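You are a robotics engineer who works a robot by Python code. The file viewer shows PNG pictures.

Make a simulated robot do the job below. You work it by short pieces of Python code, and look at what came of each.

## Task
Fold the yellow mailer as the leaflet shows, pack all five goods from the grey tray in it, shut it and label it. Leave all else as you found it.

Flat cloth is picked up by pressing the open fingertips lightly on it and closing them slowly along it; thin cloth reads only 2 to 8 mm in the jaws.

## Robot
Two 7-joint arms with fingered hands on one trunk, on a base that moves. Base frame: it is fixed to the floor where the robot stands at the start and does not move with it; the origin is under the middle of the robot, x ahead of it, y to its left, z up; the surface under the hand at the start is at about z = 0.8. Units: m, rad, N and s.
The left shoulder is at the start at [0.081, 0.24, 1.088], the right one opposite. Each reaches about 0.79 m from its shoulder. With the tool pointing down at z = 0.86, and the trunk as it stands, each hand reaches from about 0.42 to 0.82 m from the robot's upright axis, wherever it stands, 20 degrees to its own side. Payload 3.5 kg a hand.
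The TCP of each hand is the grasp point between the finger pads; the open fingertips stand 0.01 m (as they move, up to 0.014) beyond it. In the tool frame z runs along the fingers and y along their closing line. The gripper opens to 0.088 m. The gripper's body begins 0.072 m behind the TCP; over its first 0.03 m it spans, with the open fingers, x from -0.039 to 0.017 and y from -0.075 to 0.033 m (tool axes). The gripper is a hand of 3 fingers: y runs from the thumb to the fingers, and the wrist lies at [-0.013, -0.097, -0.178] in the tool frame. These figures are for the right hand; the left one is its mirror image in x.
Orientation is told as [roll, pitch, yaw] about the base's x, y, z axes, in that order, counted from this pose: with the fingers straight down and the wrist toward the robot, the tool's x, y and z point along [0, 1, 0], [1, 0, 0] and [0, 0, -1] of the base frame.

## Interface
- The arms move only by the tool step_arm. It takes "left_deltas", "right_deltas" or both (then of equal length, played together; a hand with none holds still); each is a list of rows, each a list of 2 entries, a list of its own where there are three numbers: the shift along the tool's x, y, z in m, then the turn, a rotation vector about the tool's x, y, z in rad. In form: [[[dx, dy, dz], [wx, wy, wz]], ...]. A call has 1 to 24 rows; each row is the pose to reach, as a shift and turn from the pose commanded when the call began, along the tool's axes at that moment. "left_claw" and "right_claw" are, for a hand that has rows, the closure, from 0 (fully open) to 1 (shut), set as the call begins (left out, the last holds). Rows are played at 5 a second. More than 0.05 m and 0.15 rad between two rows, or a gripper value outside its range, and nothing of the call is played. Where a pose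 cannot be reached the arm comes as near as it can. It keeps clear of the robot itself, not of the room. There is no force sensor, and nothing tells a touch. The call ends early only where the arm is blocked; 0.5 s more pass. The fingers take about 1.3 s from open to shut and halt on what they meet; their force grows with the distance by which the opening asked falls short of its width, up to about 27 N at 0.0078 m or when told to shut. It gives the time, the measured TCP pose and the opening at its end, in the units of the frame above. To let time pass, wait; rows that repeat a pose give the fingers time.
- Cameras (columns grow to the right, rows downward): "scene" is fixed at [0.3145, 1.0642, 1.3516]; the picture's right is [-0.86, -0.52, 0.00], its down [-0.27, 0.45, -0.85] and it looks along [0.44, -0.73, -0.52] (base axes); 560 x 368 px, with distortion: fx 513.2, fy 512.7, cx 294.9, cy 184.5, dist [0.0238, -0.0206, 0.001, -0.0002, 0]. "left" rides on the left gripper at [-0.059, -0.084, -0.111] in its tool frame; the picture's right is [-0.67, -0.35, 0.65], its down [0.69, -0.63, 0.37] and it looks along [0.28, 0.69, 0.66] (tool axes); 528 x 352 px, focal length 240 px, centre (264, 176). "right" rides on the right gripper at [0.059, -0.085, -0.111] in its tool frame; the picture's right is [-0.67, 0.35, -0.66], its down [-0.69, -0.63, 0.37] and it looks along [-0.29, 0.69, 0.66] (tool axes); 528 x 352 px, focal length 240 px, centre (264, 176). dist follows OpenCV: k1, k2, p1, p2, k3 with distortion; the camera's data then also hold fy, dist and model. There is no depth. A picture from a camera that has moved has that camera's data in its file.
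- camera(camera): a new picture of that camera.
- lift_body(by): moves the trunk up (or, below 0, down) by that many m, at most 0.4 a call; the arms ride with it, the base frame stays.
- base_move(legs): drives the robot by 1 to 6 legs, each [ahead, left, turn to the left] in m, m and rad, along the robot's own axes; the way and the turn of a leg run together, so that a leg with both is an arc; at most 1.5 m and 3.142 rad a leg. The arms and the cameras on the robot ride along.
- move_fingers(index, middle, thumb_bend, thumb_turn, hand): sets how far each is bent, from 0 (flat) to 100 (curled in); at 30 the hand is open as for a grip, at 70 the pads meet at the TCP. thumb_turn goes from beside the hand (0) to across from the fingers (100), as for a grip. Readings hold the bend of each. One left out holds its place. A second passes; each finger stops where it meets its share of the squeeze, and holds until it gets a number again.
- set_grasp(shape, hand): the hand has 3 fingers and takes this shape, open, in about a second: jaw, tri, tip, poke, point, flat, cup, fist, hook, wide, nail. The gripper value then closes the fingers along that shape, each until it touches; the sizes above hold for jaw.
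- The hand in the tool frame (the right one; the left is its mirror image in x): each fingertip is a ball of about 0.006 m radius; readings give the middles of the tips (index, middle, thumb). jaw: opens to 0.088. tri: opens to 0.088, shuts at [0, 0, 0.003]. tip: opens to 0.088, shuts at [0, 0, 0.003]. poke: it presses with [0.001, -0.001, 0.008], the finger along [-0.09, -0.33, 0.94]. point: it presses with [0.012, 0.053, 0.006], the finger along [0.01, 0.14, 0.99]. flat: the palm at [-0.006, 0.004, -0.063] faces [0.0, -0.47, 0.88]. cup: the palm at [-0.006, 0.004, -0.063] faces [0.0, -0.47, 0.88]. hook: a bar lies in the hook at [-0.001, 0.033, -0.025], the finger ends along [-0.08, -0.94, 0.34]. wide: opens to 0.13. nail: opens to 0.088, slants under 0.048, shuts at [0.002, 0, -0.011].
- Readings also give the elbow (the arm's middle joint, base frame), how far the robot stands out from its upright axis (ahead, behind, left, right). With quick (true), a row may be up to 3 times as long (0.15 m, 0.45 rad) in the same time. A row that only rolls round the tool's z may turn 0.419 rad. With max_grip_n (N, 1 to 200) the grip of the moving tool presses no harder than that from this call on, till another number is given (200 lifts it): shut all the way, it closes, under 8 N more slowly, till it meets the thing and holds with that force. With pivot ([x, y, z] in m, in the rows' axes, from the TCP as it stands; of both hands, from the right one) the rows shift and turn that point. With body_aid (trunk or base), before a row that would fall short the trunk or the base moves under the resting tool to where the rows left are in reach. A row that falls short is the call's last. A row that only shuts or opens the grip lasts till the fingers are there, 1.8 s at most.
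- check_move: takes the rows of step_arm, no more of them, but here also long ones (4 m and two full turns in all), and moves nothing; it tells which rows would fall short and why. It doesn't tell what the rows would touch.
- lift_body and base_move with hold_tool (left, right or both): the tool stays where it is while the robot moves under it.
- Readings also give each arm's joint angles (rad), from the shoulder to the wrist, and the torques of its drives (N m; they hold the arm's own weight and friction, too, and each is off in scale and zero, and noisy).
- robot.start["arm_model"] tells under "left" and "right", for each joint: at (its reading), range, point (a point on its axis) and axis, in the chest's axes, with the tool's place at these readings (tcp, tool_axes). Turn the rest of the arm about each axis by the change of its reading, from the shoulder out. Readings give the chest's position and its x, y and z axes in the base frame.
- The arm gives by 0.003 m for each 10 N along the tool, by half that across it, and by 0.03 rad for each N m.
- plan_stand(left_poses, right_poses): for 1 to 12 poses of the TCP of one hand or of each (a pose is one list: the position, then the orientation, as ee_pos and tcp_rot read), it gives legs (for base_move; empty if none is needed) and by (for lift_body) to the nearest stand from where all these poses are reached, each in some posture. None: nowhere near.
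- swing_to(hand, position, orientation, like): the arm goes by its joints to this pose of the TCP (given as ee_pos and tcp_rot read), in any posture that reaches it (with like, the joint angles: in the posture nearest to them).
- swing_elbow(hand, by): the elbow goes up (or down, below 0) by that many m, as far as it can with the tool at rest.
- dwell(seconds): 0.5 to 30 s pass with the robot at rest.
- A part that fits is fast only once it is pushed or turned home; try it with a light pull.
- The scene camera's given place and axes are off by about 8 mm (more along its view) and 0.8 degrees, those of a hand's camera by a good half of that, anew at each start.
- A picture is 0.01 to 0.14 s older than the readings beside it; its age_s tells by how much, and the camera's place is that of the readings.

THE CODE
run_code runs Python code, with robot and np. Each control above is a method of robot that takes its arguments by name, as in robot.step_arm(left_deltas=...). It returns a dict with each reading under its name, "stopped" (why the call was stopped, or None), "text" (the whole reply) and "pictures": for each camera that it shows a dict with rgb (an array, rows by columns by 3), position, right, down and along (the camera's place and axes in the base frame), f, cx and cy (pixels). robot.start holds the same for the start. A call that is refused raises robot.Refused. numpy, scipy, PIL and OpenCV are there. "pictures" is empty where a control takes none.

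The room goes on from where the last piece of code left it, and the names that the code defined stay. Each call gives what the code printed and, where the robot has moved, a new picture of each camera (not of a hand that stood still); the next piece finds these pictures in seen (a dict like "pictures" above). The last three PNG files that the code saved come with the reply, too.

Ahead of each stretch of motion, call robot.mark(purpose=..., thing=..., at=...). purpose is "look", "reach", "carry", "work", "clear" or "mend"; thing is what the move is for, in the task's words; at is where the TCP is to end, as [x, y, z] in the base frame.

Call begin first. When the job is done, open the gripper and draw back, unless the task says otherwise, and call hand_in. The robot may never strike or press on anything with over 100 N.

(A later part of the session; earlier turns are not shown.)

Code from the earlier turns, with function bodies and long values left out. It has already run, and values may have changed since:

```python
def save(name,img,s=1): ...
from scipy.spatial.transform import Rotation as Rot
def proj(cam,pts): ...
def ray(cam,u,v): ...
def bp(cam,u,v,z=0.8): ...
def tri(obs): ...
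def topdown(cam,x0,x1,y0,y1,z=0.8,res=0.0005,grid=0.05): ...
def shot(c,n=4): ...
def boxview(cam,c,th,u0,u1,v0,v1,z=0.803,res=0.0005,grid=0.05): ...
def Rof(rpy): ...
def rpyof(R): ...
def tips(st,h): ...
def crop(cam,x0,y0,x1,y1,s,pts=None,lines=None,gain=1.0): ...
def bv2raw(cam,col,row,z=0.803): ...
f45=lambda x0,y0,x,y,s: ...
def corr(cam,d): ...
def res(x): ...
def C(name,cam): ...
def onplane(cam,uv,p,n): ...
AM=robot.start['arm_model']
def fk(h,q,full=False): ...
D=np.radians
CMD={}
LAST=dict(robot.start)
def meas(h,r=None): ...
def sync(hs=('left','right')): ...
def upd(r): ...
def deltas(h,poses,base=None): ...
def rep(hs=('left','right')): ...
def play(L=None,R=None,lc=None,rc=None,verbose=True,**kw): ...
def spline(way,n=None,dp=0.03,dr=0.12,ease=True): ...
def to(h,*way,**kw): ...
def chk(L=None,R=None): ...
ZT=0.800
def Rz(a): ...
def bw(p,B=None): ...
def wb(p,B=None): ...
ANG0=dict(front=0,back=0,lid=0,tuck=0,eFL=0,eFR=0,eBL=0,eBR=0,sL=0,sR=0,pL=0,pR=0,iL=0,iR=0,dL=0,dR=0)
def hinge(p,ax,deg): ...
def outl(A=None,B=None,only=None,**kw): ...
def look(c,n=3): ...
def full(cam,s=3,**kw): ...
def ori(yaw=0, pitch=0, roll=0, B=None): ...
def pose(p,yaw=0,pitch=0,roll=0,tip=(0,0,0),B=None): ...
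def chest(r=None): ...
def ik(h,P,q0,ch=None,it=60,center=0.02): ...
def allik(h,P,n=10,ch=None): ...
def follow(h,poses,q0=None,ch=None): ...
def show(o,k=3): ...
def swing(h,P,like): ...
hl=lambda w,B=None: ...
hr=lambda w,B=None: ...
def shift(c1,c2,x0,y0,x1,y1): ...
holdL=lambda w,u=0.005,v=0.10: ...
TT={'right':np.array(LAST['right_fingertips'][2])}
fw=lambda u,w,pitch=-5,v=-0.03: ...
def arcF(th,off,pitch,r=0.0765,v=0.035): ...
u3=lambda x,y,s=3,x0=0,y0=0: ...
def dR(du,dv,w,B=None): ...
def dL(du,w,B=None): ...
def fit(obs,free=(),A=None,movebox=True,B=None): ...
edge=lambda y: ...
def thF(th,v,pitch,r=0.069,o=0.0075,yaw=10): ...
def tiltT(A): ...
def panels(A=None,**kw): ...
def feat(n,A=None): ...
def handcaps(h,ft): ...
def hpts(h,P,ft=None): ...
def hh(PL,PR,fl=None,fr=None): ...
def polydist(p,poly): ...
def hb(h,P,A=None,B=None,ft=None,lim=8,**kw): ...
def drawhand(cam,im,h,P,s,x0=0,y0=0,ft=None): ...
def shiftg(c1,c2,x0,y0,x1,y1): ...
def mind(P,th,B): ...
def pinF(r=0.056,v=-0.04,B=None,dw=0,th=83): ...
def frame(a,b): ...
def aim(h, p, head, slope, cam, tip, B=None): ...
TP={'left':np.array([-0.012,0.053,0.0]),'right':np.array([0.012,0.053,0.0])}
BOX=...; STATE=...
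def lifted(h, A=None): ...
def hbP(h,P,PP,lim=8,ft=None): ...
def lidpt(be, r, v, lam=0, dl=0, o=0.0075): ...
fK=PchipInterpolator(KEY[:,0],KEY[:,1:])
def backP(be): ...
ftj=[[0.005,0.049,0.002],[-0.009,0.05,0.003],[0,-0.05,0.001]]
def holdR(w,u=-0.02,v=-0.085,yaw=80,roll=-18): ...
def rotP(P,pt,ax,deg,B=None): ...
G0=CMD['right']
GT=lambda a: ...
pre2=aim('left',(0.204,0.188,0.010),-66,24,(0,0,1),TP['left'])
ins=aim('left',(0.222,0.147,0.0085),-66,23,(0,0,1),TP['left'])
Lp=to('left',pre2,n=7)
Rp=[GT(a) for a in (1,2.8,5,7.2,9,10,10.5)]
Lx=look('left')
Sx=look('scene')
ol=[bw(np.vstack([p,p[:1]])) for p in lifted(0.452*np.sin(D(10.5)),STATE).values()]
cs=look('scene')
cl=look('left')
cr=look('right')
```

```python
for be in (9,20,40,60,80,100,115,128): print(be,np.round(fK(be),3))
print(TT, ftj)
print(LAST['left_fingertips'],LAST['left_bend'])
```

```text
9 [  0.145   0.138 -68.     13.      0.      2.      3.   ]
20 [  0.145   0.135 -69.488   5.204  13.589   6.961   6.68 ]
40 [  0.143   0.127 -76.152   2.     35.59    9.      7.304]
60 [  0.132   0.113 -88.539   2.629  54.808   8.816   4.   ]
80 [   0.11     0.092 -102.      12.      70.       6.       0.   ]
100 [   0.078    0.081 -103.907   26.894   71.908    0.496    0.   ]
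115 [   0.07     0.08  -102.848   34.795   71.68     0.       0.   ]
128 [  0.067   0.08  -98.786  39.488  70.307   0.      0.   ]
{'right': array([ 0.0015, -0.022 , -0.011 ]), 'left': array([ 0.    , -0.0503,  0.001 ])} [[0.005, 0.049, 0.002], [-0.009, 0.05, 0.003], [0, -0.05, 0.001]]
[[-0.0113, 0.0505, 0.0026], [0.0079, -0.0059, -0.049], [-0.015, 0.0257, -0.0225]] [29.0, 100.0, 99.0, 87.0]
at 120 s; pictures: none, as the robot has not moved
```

```python
from scipy.spatial.transform import Rotation as Rot
PPl={n:p for n,p in lifted(0.452*np.sin(D(10.5)),STATE).items()}
print('pre2',hbP('left',CMD['left'],PPl,lim=12));print('ins',hbP('left',ins,PPl,lim=12))
print(wb(tips(LAST,'left')))
for be in (9,14,20,30,40,50,60,70,80,90,100,115,128):
    P,A=backP(be);print(be,np.round(wb(P[0]+P[1]@TP['left']),3),hb('left',P,{**STATE,**A},lim=6), hh(P,holdR(0.006,-0.02,-0.128,70,-25),fr=ftj))
o=follow('left',[ins]+[backP(b)[0] for b in range(9,129,7)]);show(o,2)
print(hb('right',holdR(0.0115,-0.02,-0.128,70,-25),STATE,ft=ftj,lim=12))
P=holdR(0.0115,-0.02,-0.128,70,-25);print(wb(P[0]+np.array(ftj)@P[1].T))
```

```text
pre2 {'table:ix2': 7, 'table:ix3': 3, 'table:mid1': 6, 'table:mid2': 7, 'table:palm': 11}
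ins {'dL:ix1': 3, 'dL:ix2': 3, 'dL:ix3': 10, 'dL:th3': 4, 'table:ix2': 5, 'table:ix3': 2, 'table:mid1': 4, 'table:mid2': 5, 'table:palm': 9}
[[0.2024 0.1882 0.0094]
 [0.1642 0.2522 0.035 ]
 [0.1891 0.2123 0.0318]]
9 [0.221 0.138 0.022] {'dL:ix1': -6, 'dL:ix2': -6, 'dL:ix3': -1, 'dL:th3': 3} (290, 'ix3', 'mid2')
14 [0.218 0.137 0.038] {'dL:ix1': -5, 'dL:ix2': -4, 'dL:ix3': 0, 'dL:th3': 1} (288, 'ix3', 'mid2')
20 [0.212 0.135 0.056] {'dL:ix1': -3, 'dL:ix2': -3, 'dL:ix3': 1, 'dL:th3': -1} (284, 'ix3', 'mid2')
30 [0.199 0.132 0.081] {'dL:ix1': -2, 'dL:ix2': -1, 'dL:ix3': 1, 'dL:th3': -3} (276, 'ix3', 'mid1')
40 [0.183 0.127 0.098] {'dL:ix1': -3, 'dL:ix2': -1, 'dL:ix3': 1, 'dL:th2': 4, 'dL:th3': -3} (265, 'ix3', 'mid1')
50 [0.163 0.121 0.11 ] {'dL:ix1': -2, 'dL:ix2': 0, 'dL:ix3': 1, 'dL:th2': 1, 'dL:th3': -5} (251, 'ix3', 'mid1')
60 [0.142 0.113 0.117] {'dL:ix1': 1, 'dL:ix2': 1, 'dL:ix3': 1, 'dL:palm': 0, 'dL:th2': -3, 'dL:th3': -7} (234, 'ix3', 'mid1')
70 [0.121 0.102 0.116] {'lid:ix2': 6, 'lid:ix3': 1, 'dL:ix1': 4, 'dL:ix2': 2, 'dL:ix3': 1, 'dL:palm': 1, 'dL:th2': -6, 'dL:th3': -5} (213, 'ix3', 'mid1')
80 [0.1   0.092 0.11 ] {'lid:ix2': 3, 'lid:ix3': 1, 'dL:ix2': 3, 'dL:ix3': 4, 'dL:th2': -3, 'dL:th3': -2} (194, 'ix3', 'mid1')
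90 [0.084 0.085 0.097] {'lid:ix2': 4, 'lid:ix3': 1, 'dL:th2': -3, 'dL:th3': -1} (176, 'ix3', 'mid1')
100 [0.071 0.081 0.08 ] {'back:ix3': 1, 'lid:ix2': 5, 'lid:ix3': 1, 'eBL:th2': 6, 'dL:th2': 0, 'dL:th3': 1} (163, 'ix3', 'mid1')
115 [0.055 0.08  0.068] {'back:ix3': 1, 'lid:ix3': 5, 'dL:th2': 3, 'dL:th3': 5} (154, 'ix3', 'mid1')
128 [0.042 0.08  0.059] {'back:ix3': 1, 'dL:th2': 6} (149, 'ix3', 'mid1')
   0 [ 0.94  0.59 -0.3   0.97  2.03 -1.39  0.76] e0.000 m0.83 [0.31 0.48 0.92]
   2 [ 0.9   0.41  0.07  0.92  2.02 -1.56  0.49] e0.000 m0.81 [0.3  0.44 0.9 ]
   4 [ 0.87  0.32  0.25  1.03  1.99 -1.69  0.31] e0.000 m0.72 [0.3  0.42 0.88]
   6 [ 0.88  0.3   0.3   1.11  2.03 -1.82  0.15] e0.000 m0.70 [0.3  0.42 0.88]
   8 [ 0.9   0.31  0.29  1.12  2.13 -1.95 -0.01] e0.000 m0.71 [0.31 0.42 0.89]
   10 [ 0.95  0.35  0.17  1.09  2.26 -2.08 -0.18] e0.000 m0.60 [0.32 0.42 0.9 ]
   12 [ 0.92  0.42  0.01  1.22  2.27 -2.05 -0.19] e0.000 m0.59 [0.31 0.44 0.9 ]
   14 [ 0.9   0.51 -0.16  1.37  2.19 -1.96 -0.15] e0.000 m0.67 [0.3  0.46 0.91]
   16 [ 0.89  0.6  -0.28  1.52  2.12 -1.87 -0.09] e0.000 m0.74 [0.29 0.48 0.91]
   18 [ 0.85  0.68 -0.35  1.68  2.01 -1.76 -0.01] e0.000 m0.84 [0.28 0.5  0.92]
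{'base:ix2': 9, 'base:ix3': -1, 'base:mid3': 4, 'eFR:palm': 11, 'sR:th3': 0, 'pR:th3': 10, 'table:ix3': 2, 'table:mid3': 7, 'table:th3': 4}
[[-0.0067 -0.0806  0.0084]
 [ 0.0059 -0.0843  0.0135]
 [-0.0367 -0.1751  0.0097]]
at 120 s; pictures: none, as the robot has not moved
```

```python
A128={**STATE,'back':130,'lid':3}
def ev(P,ft):
    o=follow('right',spline([G0,P],n=8))[-1]
    return np.round(wb(P[0]+np.array(ft)@P[1].T),3).tolist(),{k:v for k,v in hb('right',P,A128,ft=ft,lim=6).items() if not k.startswith(('table','base'))},np.round(o[0],2),round(o[1],4),np.round(o[3],2)
for u,v,yaw,roll in [(-0.02,-0.128,70,-25),(-0.02,0.0,80,-25),(-0.02,0.02,80,-20),(-0.03,0.02,80,-20),(-0.03,0.02,70,-18),(-0.03,0.03,85,-18),(-0.025,0.03,90,-25)]:
    print(u,v,yaw,roll,ev(holdR(0.0115,u,v,yaw,roll),ftj))
fts=[[0.005,0.006,0.003],[-0.009,0.006,0.003],[0,-0.007,0.003]]
for u,v,yaw,pitch,roll in [(-0.028,0.07,0,5,0),(-0.035,0.07,0,0,0),(-0.03,0.07,25,3,-5),(-0.025,0.07,45,0,-12)]:
    print(u,v,yaw,pitch,roll,ev(pose((u,v,0.0115),yaw,pitch,roll),fts))
```

```text
-0.02 -0.128 70 -25 ([[-0.007, -0.081, 0.008], [0.006, -0.084, 0.013], [-0.037, -0.175, 0.01]], {'sR:th3': 0, 'dR:ring': -5, 'dR:wrist': 3}, array([ 1.32,  1.28, -1.51,  2.33,  0.7 , -0.83,  0.69]), np.float64(0.0), array([ 0.39, -0.35,  1.08]))
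-0.02 0.0 80 -25 ([[-0.015, 0.049, 0.008], [-0.002, 0.048, 0.013], [-0.028, -0.049, 0.01]], {'lid:ring': -11, 'lid:wrist': -23, 'tuck:wrist': -27, 'dR:wrist': -9}, array([ 1.46,  0.88, -1.54,  2.18,  0.8 , -0.96,  0.72]), np.float64(0.0), array([ 0.45, -0.24,  1.06]))
-0.02 0.02 80 -20 ([[-0.015, 0.069, 0.009], [-0.002, 0.068, 0.013], [-0.028, -0.029, 0.01]], {'lid:palm': 2, 'lid:ring': -14, 'lid:wrist': -37, 'tuck:wrist': -41, 'dR:wrist': -2}, array([ 1.49,  0.82, -1.52,  2.11,  0.94, -0.92,  0.67]), np.float64(0.0), array([ 0.46, -0.23,  1.06]))
-0.03 0.02 80 -20 ([[-0.025, 0.069, 0.009], [-0.012, 0.068, 0.013], [-0.038, -0.029, 0.01]], {'lid:ring': -12, 'lid:wrist': -28, 'tuck:wrist': -34, 'dR:wrist': 3}, array([ 1.48,  0.82, -1.52,  2.14,  0.92, -0.96,  0.7 ]), np.float64(0.0), array([ 0.46, -0.23,  1.06]))
-0.03 0.02 70 -18 ([[-0.017, 0.068, 0.009], [-0.004, 0.064, 0.012], [-0.047, -0.027, 0.01]], {'lid:ring': -9, 'lid:wrist': -23, 'tuck:wrist': -29}, array([ 1.43,  0.79, -1.47,  2.15,  0.92, -1.14,  0.93]), np.float64(0.0), array([ 0.46, -0.22,  1.04]))
-0.03 0.03 85 -18 ([[-0.03, 0.079, 0.009], [-0.016, 0.079, 0.012], [-0.034, -0.02, 0.01]], {'lid:palm': 5, 'lid:ring': -15, 'lid:wrist': -40, 'tuck:wrist': -40, 'dR:wrist': 1}, array([ 1.52,  0.81, -1.54,  2.09,  1.01, -0.84,  0.55]), np.float64(0.0), array([ 0.46, -0.22,  1.07]))
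-0.025 0.03 90 -25 ([[-0.029, 0.079, 0.008], [-0.016, 0.08, 0.013], [-0.025, -0.02, 0.01]], {'front:palm': 5, 'lid:ring': -14, 'lid:wrist': -31, 'tuck:wrist': -36, 'dR:wrist': -3}, array([ 1.54,  0.82, -1.6 ,  2.11,  0.85, -0.79,  0.53]), np.float64(0.0), array([ 0.46, -0.22,  1.07]))
-0.028 0.07 0 5 0 ([[-0.022, 0.075, 0.009], [-0.022, 0.061, 0.009], [-0.035, 0.07, 0.008]], {'lid:ix1': 3, 'lid:mid1': 1, 'lid:palm': -4, 'lid:ring': 5, 'lid:wrist': 3, 'tuck:wrist': -1}, array([ 1.34,  0.35, -1.33,  1.95,  1.23, -2.23,  2.52]), np.float64(0.0), array([ 0.45, -0.11,  0.97]))
-0.035 0.07 0 0 0 ([[-0.029, 0.075, 0.008], [-0.029, 0.061, 0.008], [-0.042, 0.07, 0.008]], {'lid:ix1': 5, 'lid:mid1': 4, 'lid:palm': -1, 'lid:ring': 0, 'lid:wrist': -5, 'tuck:wrist': -13}, array([ 1.49,  0.39, -1.42,  1.94,  1.35, -2.08,  2.54]), np.float64(0.0), array([ 0.46, -0.1 ,  1.02]))
-0.03 0.07 25 3 -5 ([[-0.026, 0.077, 0.008], [-0.021, 0.064, 0.01], [-0.036, 0.067, 0.008]], {'lid:mid1': 0, 'lid:palm': -5, 'lid:ring': -6, 'lid:wrist': -8, 'tuck:wrist': -13}, array([ 1.38,  0.47, -1.36,  2.01,  1.07, -1.82,  1.93]), np.float64(0.0), array([ 0.46, -0.14,  0.99]))
-0.025 0.07 45 0 -12 ([[-0.024, 0.077, 0.008], [-0.014, 0.068, 0.01], [-0.03, 0.065, 0.009]], {'lid:mid1': 1, 'lid:palm': -4, 'lid:ring': -15, 'lid:wrist': -22, 'tuck:wrist': -27, 'dL:palm': 1}, array([ 1.46,  0.52, -1.41,  2.  ,  1.06, -1.56,  1.49]), np.float64(0.0), array([ 0.46, -0.14,  1.02]))
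at 120 s; pictures: none, as the robot has not moved
```

```python
def ftc(c):
    o=np.array(ftj);s=np.array(fts);f=o+(s-o)*c;f[:,2]+=0.016*c*(1-c);return f
res=[]
for c in (0.4,0.55,0.7):
  for yaw in (0,15,30):
    for roll in (0,-8):
      for u in (-0.03,-0.038,-0.046):
        P=pose((u,0.08,0.0155),yaw,0,roll);f=ftc(c)
        d=hb('right',P,A128,ft=f,lim=15)
        lid=min([v for k,v in d.items() if k.startswith(('lid','back','tuck','d','eB'))]+[15]);fr=min([v for k,v in d.items() if k.startswith(('front','eF'))]+[15])
        res.append((min(lid,fr+6),c,yaw,roll,u,lid,fr))
for r in sorted(res,reverse=True)[:14]: print(r)
print(AM['right']['range'])
```

```text
(-7, 0.7, 0, 0, -0.046, -7, -4)
(-7, 0.7, 0, -8, -0.046, -7, -4)
(-7, 0.55, 0, 0, -0.046, -7, -6)
(-7, 0.55, 0, -8, -0.046, -7, -6)
(-7, 0.4, 0, 0, -0.046, -7, -8)
(-7, 0.4, 0, -8, -0.046, -7, -8)
(-8, 0.7, 15, -8, -0.046, -8, -5)
(-8, 0.55, 15, -8, -0.046, -8, -7)
(-8, 0.4, 15, -8, -0.046, -8, -9)
(-12, 0.7, 15, 0, -0.046, -12, -3)
(-12, 0.55, 15, 0, -0.046, -12, -5)
(-12, 0.4, 15, 0, -0.046, -12, -8)
(-13, 0.7, 30, -8, -0.046, -13, -3)
(-13, 0.7, 15, -8, -0.038, -13, 3)
[[-1.15192, 2.96706], [-0.40143, 2.56563], [-2.56563, 2.56563], [0.03491, 2.51327], [-2.86234, 2.86234], [-2.86234, 2.86234], [-3.00197, 3.00197]]
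at 120 s; pictures: none, as the robot has not moved
```

```python
robot.mark(purpose='reach',thing='back wall of the yellow mailer',at=[float(x) for x in backP(9)[0][0]])
L=spline([CMD['left'],ins],n=4)+spline([ins,backP(9)[0]],n=6)
R=[GT(10.5)]*4+[GT(a) for a in (9.2,7.2,5,2.8,1,0)]
r=play(L,R)
cs=look('scene');cl=look('left');cr=look('right')
A={**STATE,**backP(9)[1]}
save('s.png',crop(cs,230,70,560,260,5,lines=outl(A)));save('l.png',full(cl,2,lines=outl(A)));save('r.png',full(cr,2,lines=outl(A)))
```

```text
left p [0.6513 0.3133 0.8243] err mm [ 0.6 -0.   0.8] rot [-0.    -0.003  0.002] gap 0.0808 bend [29.0, 100.0, 99.0, 87.0] tq [13.43, 6.35, 4.43, 3.59, 0.58, 0.31, 0.07]
  right p [0.4321 0.0814 0.8588] err mm [-0.2  2.7  0.2] rot [0.001 0.001 0.005] gap 0.0 bend [71.0, 71.0, 68.0, 100.0] tq [6.03, 2.27, 2.65, 1.93, 0.03, -0.04, -0.1]
at 123 s; pictures: scene, right, left, s.png, l.png, r.png
```

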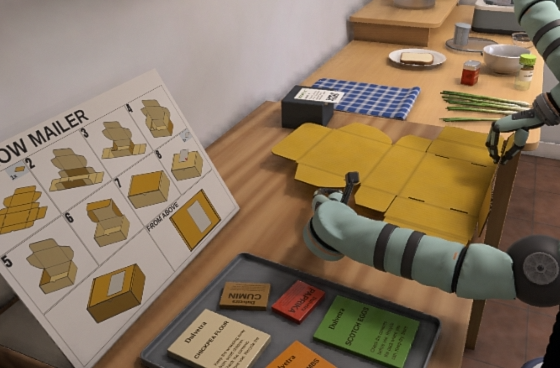

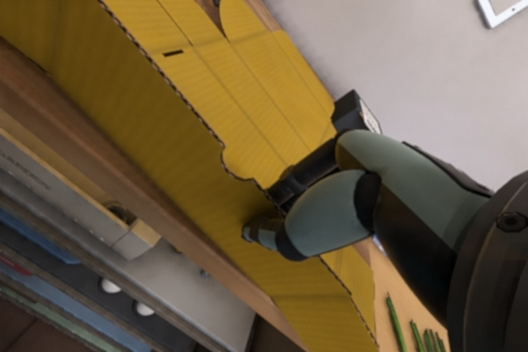

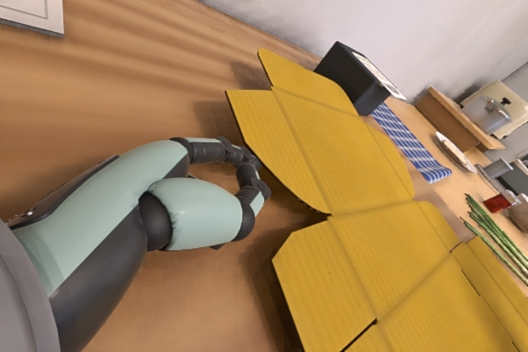

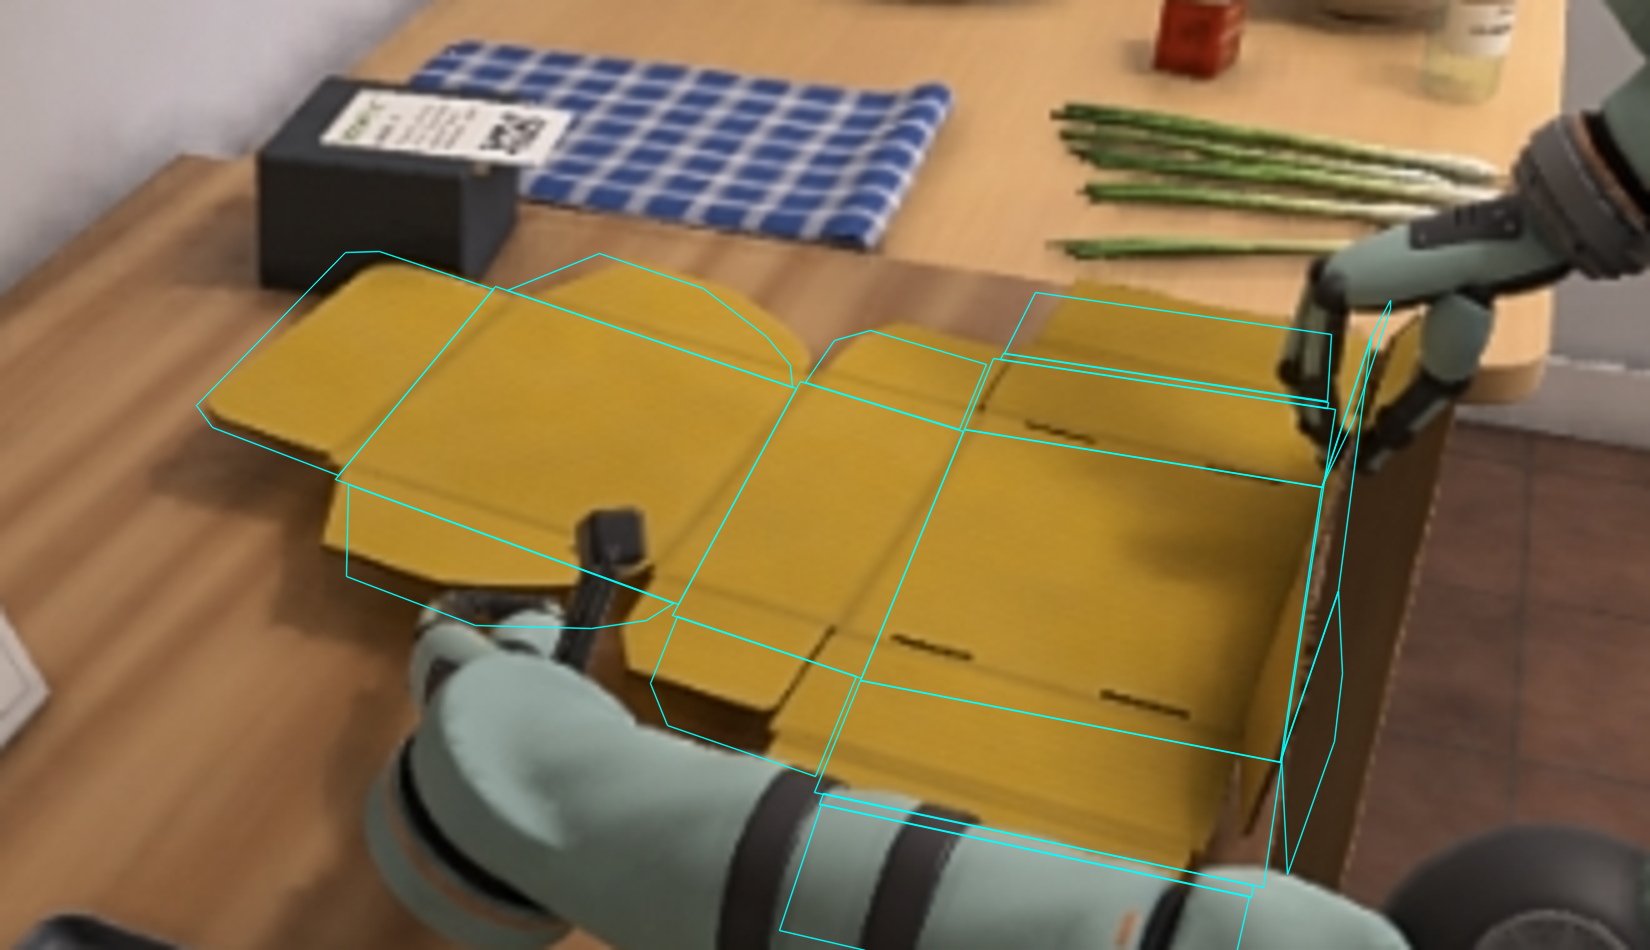

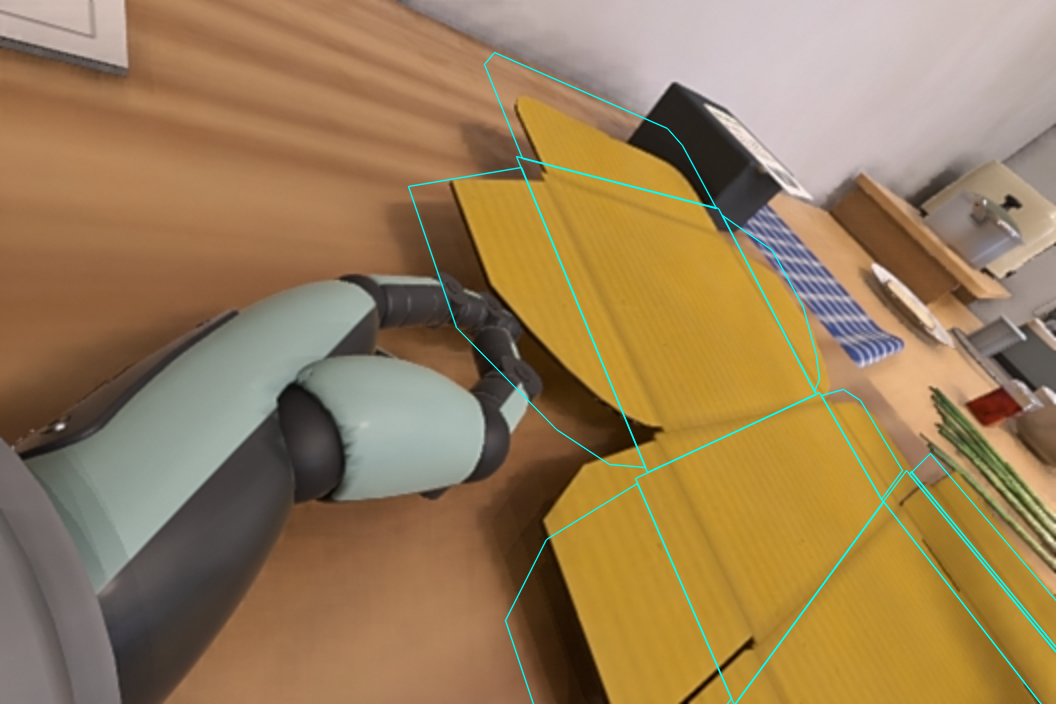

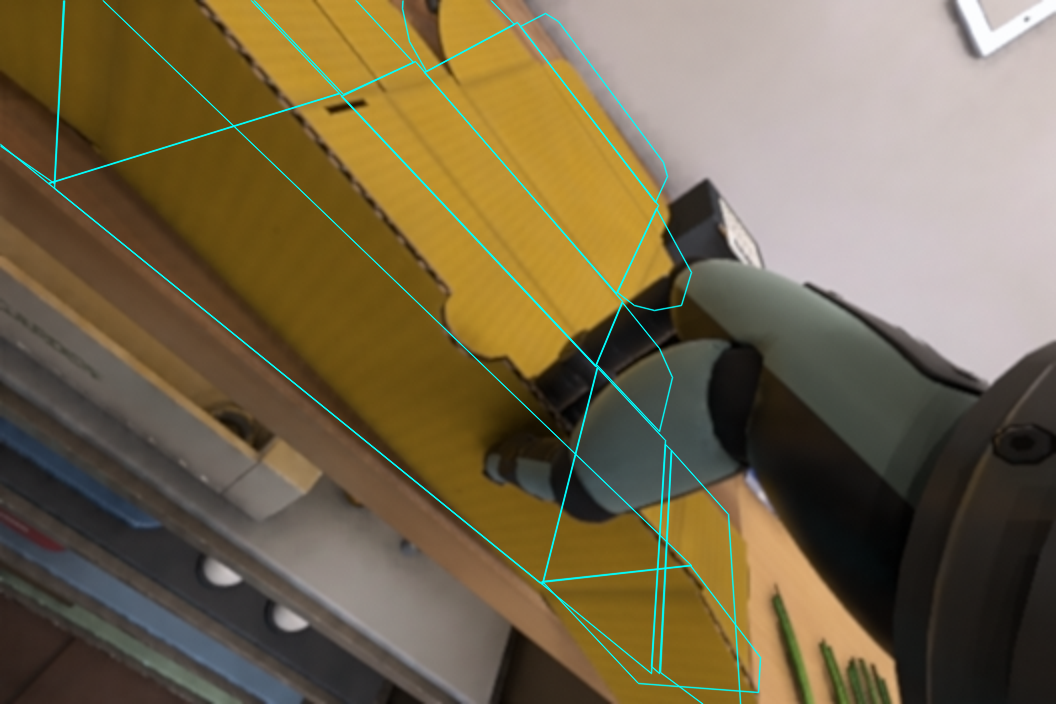

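```python
save('l.png',crop(cl,200,30,440,260,5,gain=1.3));save('s.png',crop(cs,260,110,510,260,6,gain=1.2));save('r.png',crop(cr,150,0,350,120,6,gain=1.2))
```

```text
at 123 s; pictures: l.png, s.png, r.png
```

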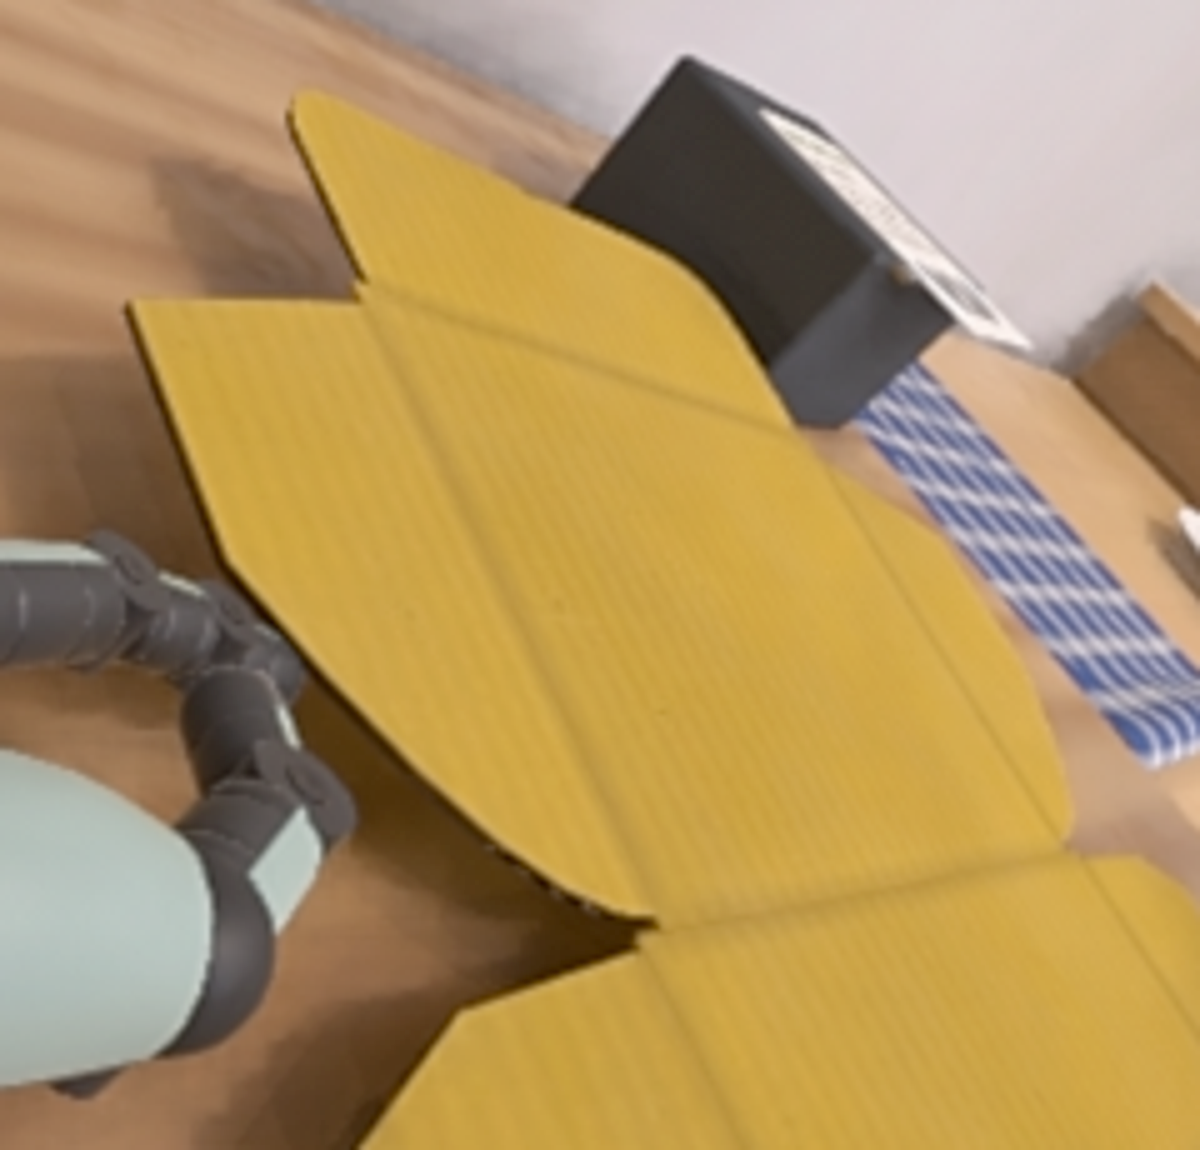

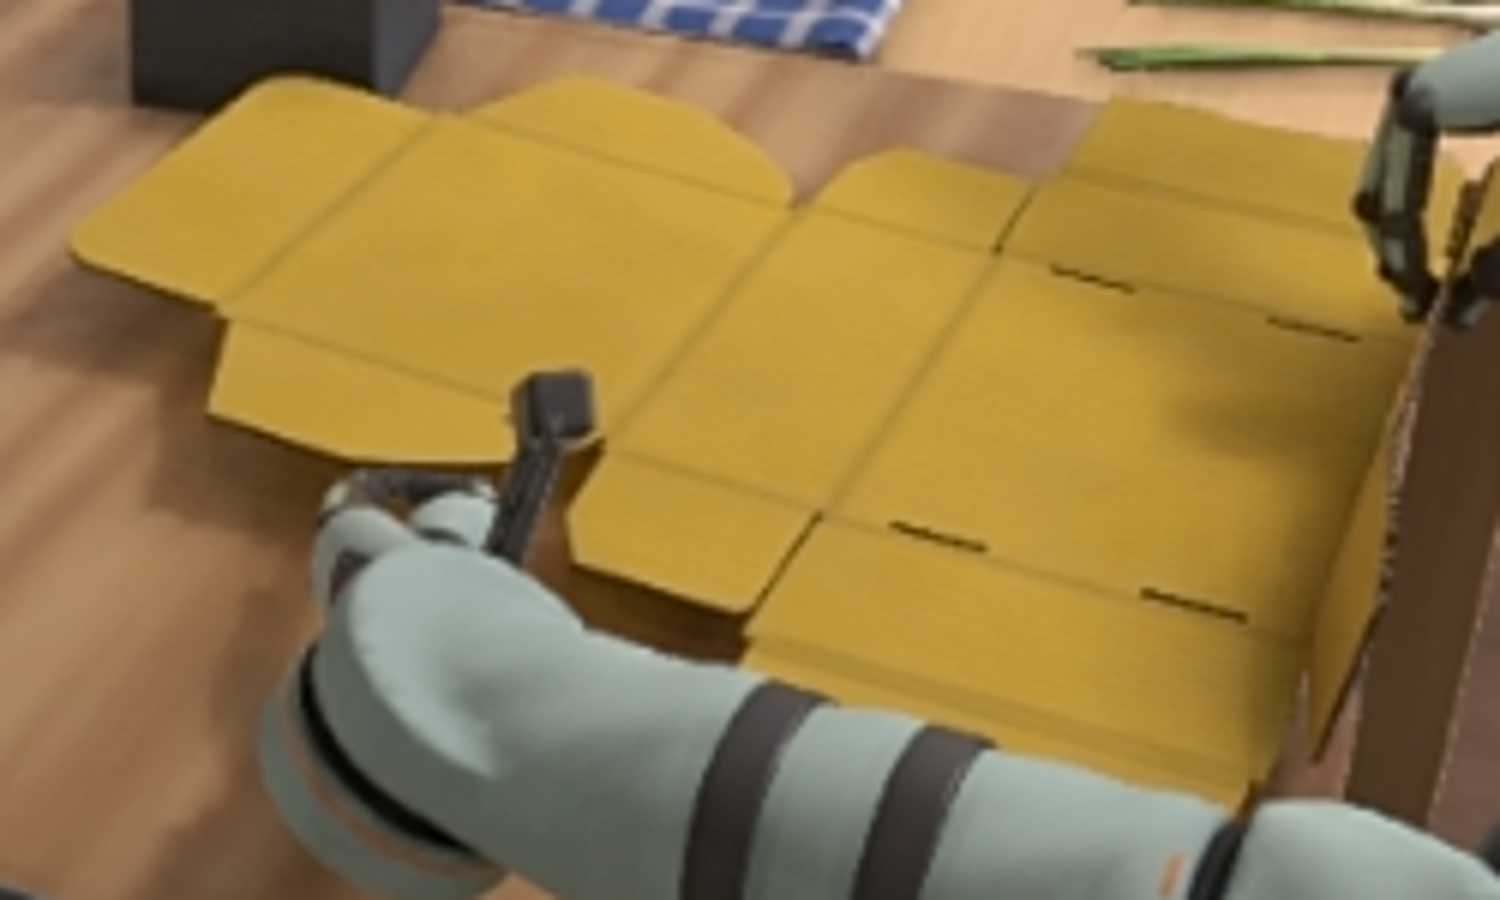

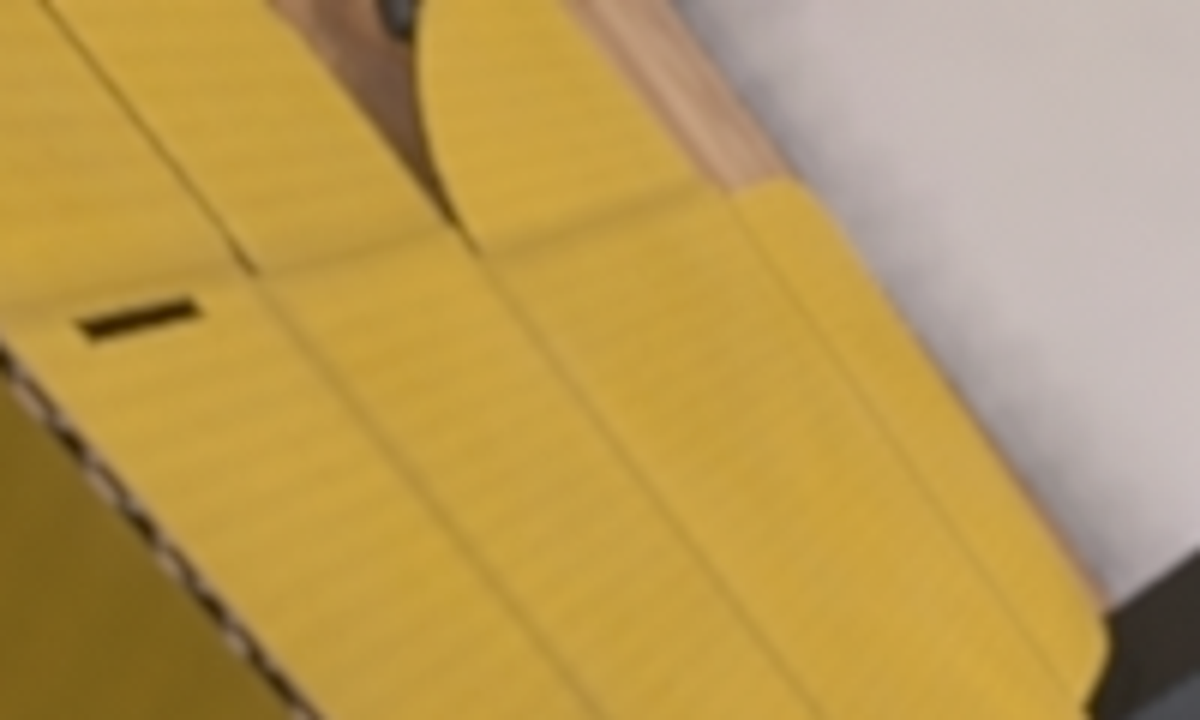

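```python
from scipy.optimize import least_squares
def fit6(obs,free=(),A=None,B=None):
    A={**ANG0,**(STATE if A is None else A)};B=list(BOX if B is None else B)
    def un(x):
        AA={**A,**dict(zip(free,x[6:]))};R=Rz(x[2])@Rot.from_rotvec([x[4],x[5],0]).as_matrix();t=np.array([x[0],x[1],ZT+x[3]]);return AA,R,t
    def f(x):
        AA,R,t=un(x);return np.concatenate([proj(c,R@feat(n,AA)+t)[0]-uv for c,n,uv in obs])
    s=least_squares(f,np.r_[B,0,0,0,[A[k] for k in free]],x_scale=np.r_[.01,.01,.05,.01,.05,.05,[5]*len(free)]);x=s.x;AA,R,t=un(x)
    print('xy',np.round(x[:2],4),'yaw',round(np.degrees(x[2]),1),'dz',round(x[3],4),'rx,ry',np.round(np.degrees(x[4:6]),1),{k:round(AA[k],1) for k in free},'res',np.round(s.fun,1))
    return AA,R,t,x
S=lambda x,y:u3(x,y,6,260,110);Lf=lambda x,y:u3(x,y,5,200,30);Rr=lambda x,y:u3(x,y,6,150,0)
obs=[(cs,'B2L',S(892,524)),(cs,'B1L',S(986,548)),(cs,'F1L',S(1142,592)),(cs,'F2L',S(1247,618)),(cs,'B2R',S(1052,268)),(cs,'B1R',S(1134,290)),(cs,'F1R',S(1268,319)),(cs,'F2R',S(1360,340)),
(cs,('lid',3),S(220,310)),(cs,('lid',2),S(438,113)),(cs,('lid',1),S(795,208)),(cs,('dL',4),S(207,412)),(cs,('dL',3),S(348,456)),
(cl,('lid',3),Lf(360,287)),(cl,('dL',4),Lf(132,302)),(cl,('dL',3),Lf(226,553)),(cl,('lid',0),Lf(660,924)),(cl,('lid',2),Lf(797,432)),
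(cr,'B2L',Rr(196,305)),(cr,'B1L',Rr(85,332)),(cr,('lid',0),Rr(480,255)),(cr,('lid',3),Rr(728,193))]
AA,Rb,tb,x=fit6(obs,('back','lid','dL'))
tp=(tips(LAST,'left')-tb)@Rb;print(tp)
for n,p in panels(AA).items(): print(n,np.round((p@Rb.T+tb)[:,2]-0.8,3))
```

```text
xy [0.5103 0.1265] yaw 3.4 dz 0.0076 rx,ry [ 2.1 -2.1] {'back': np.float64(0.1), 'lid': np.float64(2.1), 'dL': np.float64(1.4)} res [-0.  -0.5  0.2 -0.2  0.3 -0.4 -0.3 -0.1  0.4  0.1  0.6 -0.3  1.   0.2  0.4  0.2 -0.2  0.8  1.7  0.6  0.8  0.9  0.7  0.6  1.5  1.2 -1.9 -2.9 -1.  -1.7  0.3
  0.5  0.8 -1.8  1.3  1.   0.8  0.5 -0.7  0.6 -0.5  1.9 -2.2  0.4]
[[0.2051 0.1647 0.0016]
 [0.1583 0.2277 0.0107]
 [0.1856 0.1897 0.0169]]
base [0.017 0.009 0.003 0.011]
front [0.01  0.002 0.077 0.085]
back [0.017 0.009 0.012 0.02 ]
lid [0.019 0.012 0.023 0.031]
tuck [0.031 0.024 0.028 0.03  0.036 0.035]
eFL [0.012 0.014 0.07  0.083 0.085]
eBL [0.017 0.019 0.022 0.021 0.02 ]
sL [0.017 0.02  0.014 0.011]
pL [0.019 0.02  0.014 0.014]
iL [0.02  0.022 0.017 0.014]
dL [0.02  0.021 0.024 0.028 0.032 0.03 ]
eFR [0.004 0.001 0.057 0.071 0.077]
eBR [0.009 0.006 0.008 0.01  0.012]
sR [0.009 0.006 0.    0.003]
pR [ 0.006  0.005 -0.     0.   ]
iR [ 0.005  0.003 -0.003 -0.   ]
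dR [0.012 0.012 0.013 0.015 0.019 0.023]
at 123 s; pictures: none, as the robot has not moved
```

```python
R=[GT(a) for a in (1.5,4.5,8,11.5,14,15)]
PL=CMD['left'];L=[PL]*3+spline([PL,(PL[0]+[0,0,-0.004],PL[1])],n=3)
chk(L,R)
robot.mark(purpose='mend',thing='back wall of the yellow mailer',at=[float(x) for x in GT(15)[0]])
r=play(L,R)
cs=look('scene');cl=look('left');cr=look('right')
PPl=lifted(0.452*np.sin(D(15)),STATE);ln=[bw(np.vstack([p,p[:1]])) for p in PPl.values()]
save('s.png',crop(cs,250,50,540,250,5,lines=ln));save('l.png',full(cl,2.5,lines=ln))
```

```text
every row is in reach
left fingertips at the last pose, as now bent (base frame): [[0.704, 0.303, 0.819], [0.653, 0.362, 0.828], [0.683, 0.327, 0.835]]
right fingertips at the last pose, as now bent (base frame): [[0.463, 0.089, 0.971], [0.464, 0.076, 0.971], [0.454, 0.083, 0.973]]
  left p [0.6509 0.3125 0.8202] err mm [ 0.2 -0.8  0.7] rot [-0.    -0.004  0.002] gap 0.0 bend [29.0, 100.0, 99.0, 87.0] tq [13.4, 6.36, 4.17, 3.52, 0.45, 0.23, 0.1]
  right p [0.4609 0.0842 0.974 ] err mm [-1.7  0.9 -0.4] rot [0.002 0.002 0.   ] gap 0.0 bend [71.0, 71.0, 67.0, 100.0] tq [6.24, 1.63, 3.69, -1.63, -0.18, -0.02, -0.06]
at 124 s; pictures: scene, right, left, s.png, l.png
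```

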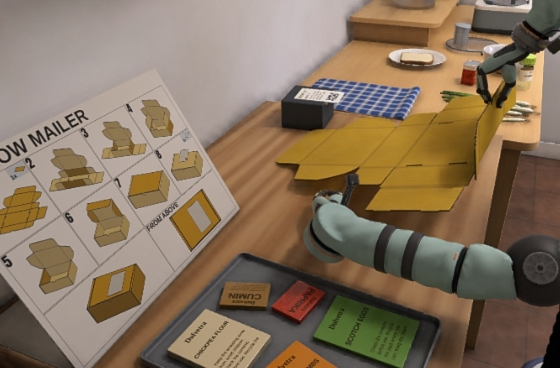

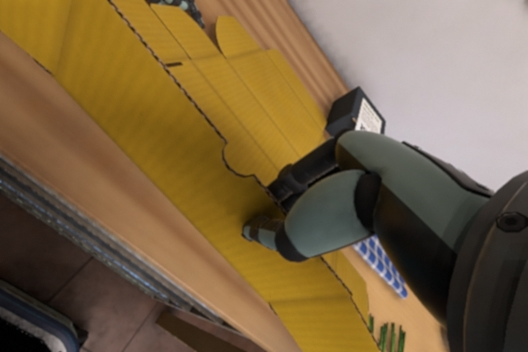

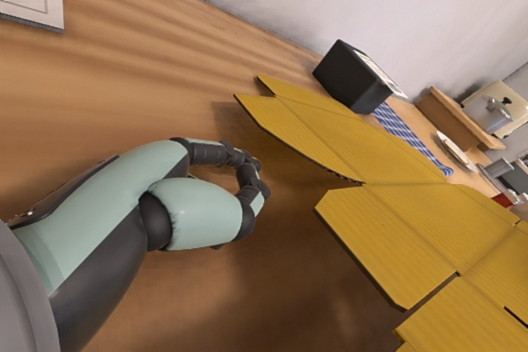

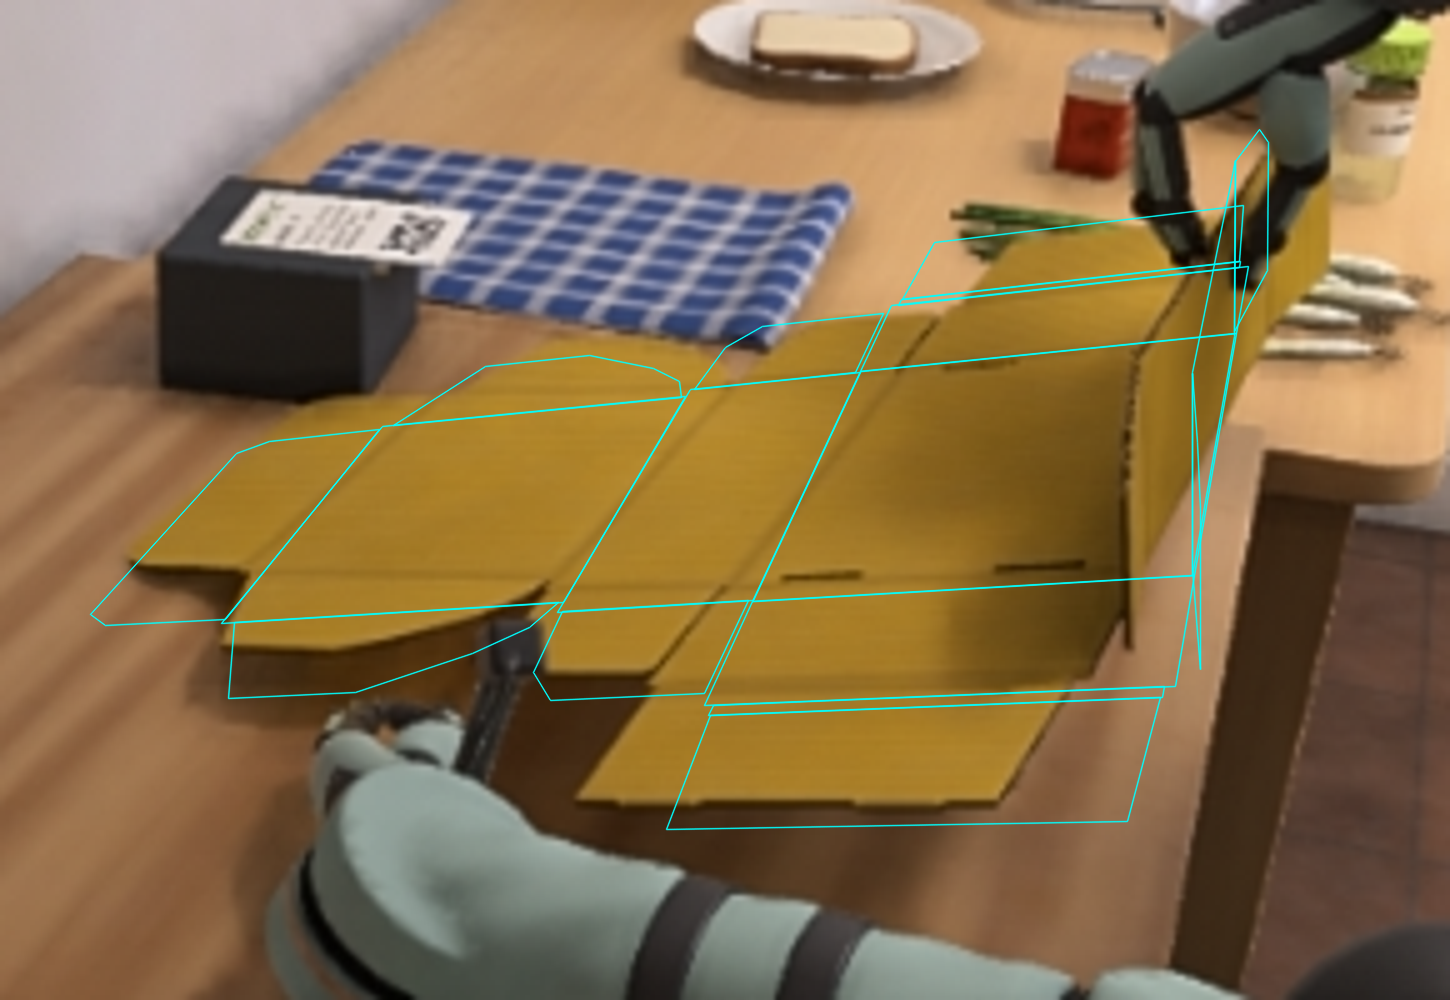

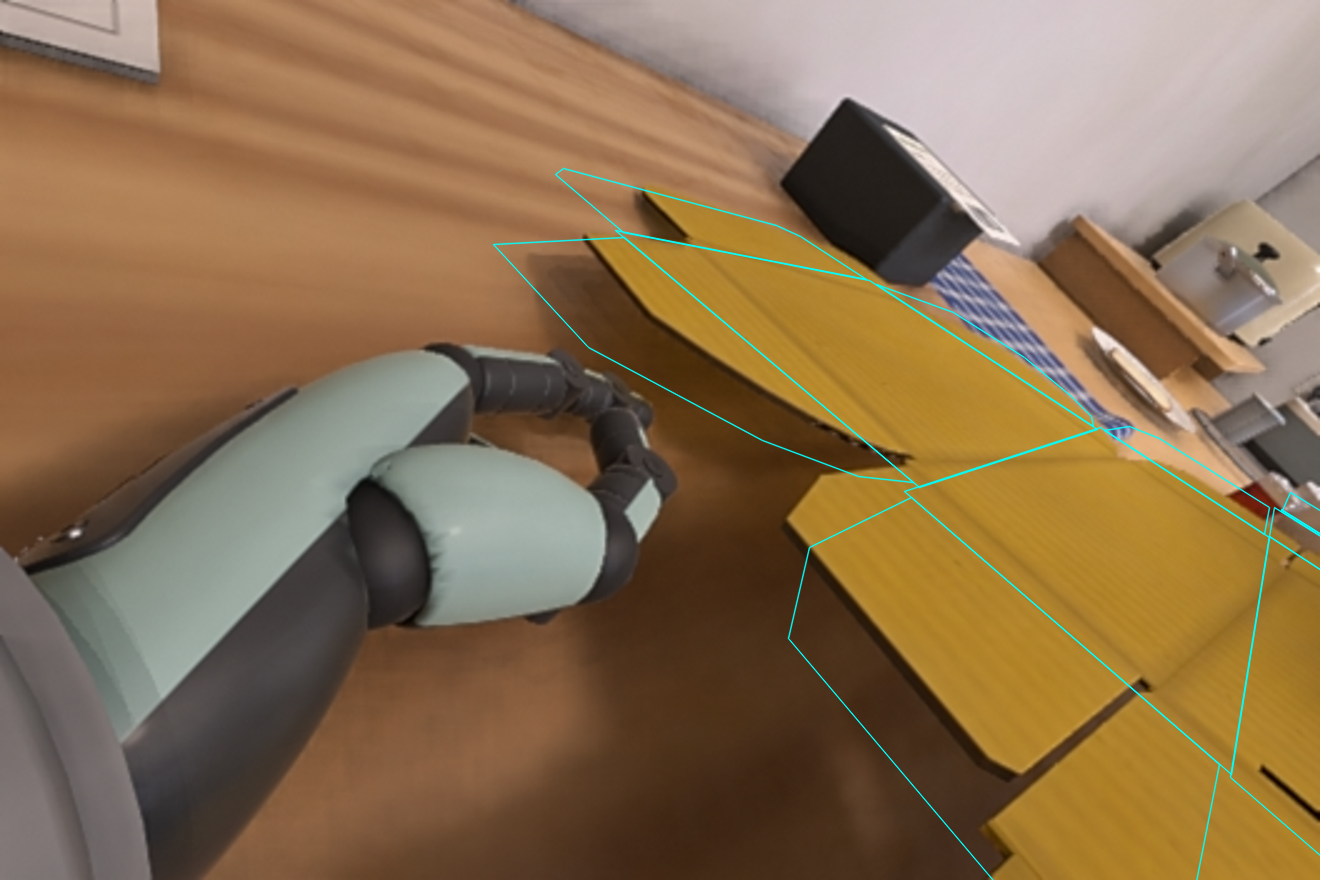

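```python
save('s.png',crop(cs,260,80,530,220,6,gain=1.3));save('l.png',crop(cl,220,60,528,352,4,gain=1.3));save('r.png',full(cr,3,gain=1.3))
print(LAST['right_fingertips'])
```

```text
[[0.0044, 0.0032, 0.0028], [-0.0097, 0.0014, 0.0038], [-0.0003, -0.0071, 0.001]]
at 124 s; pictures: s.png, l.png, r.png
```

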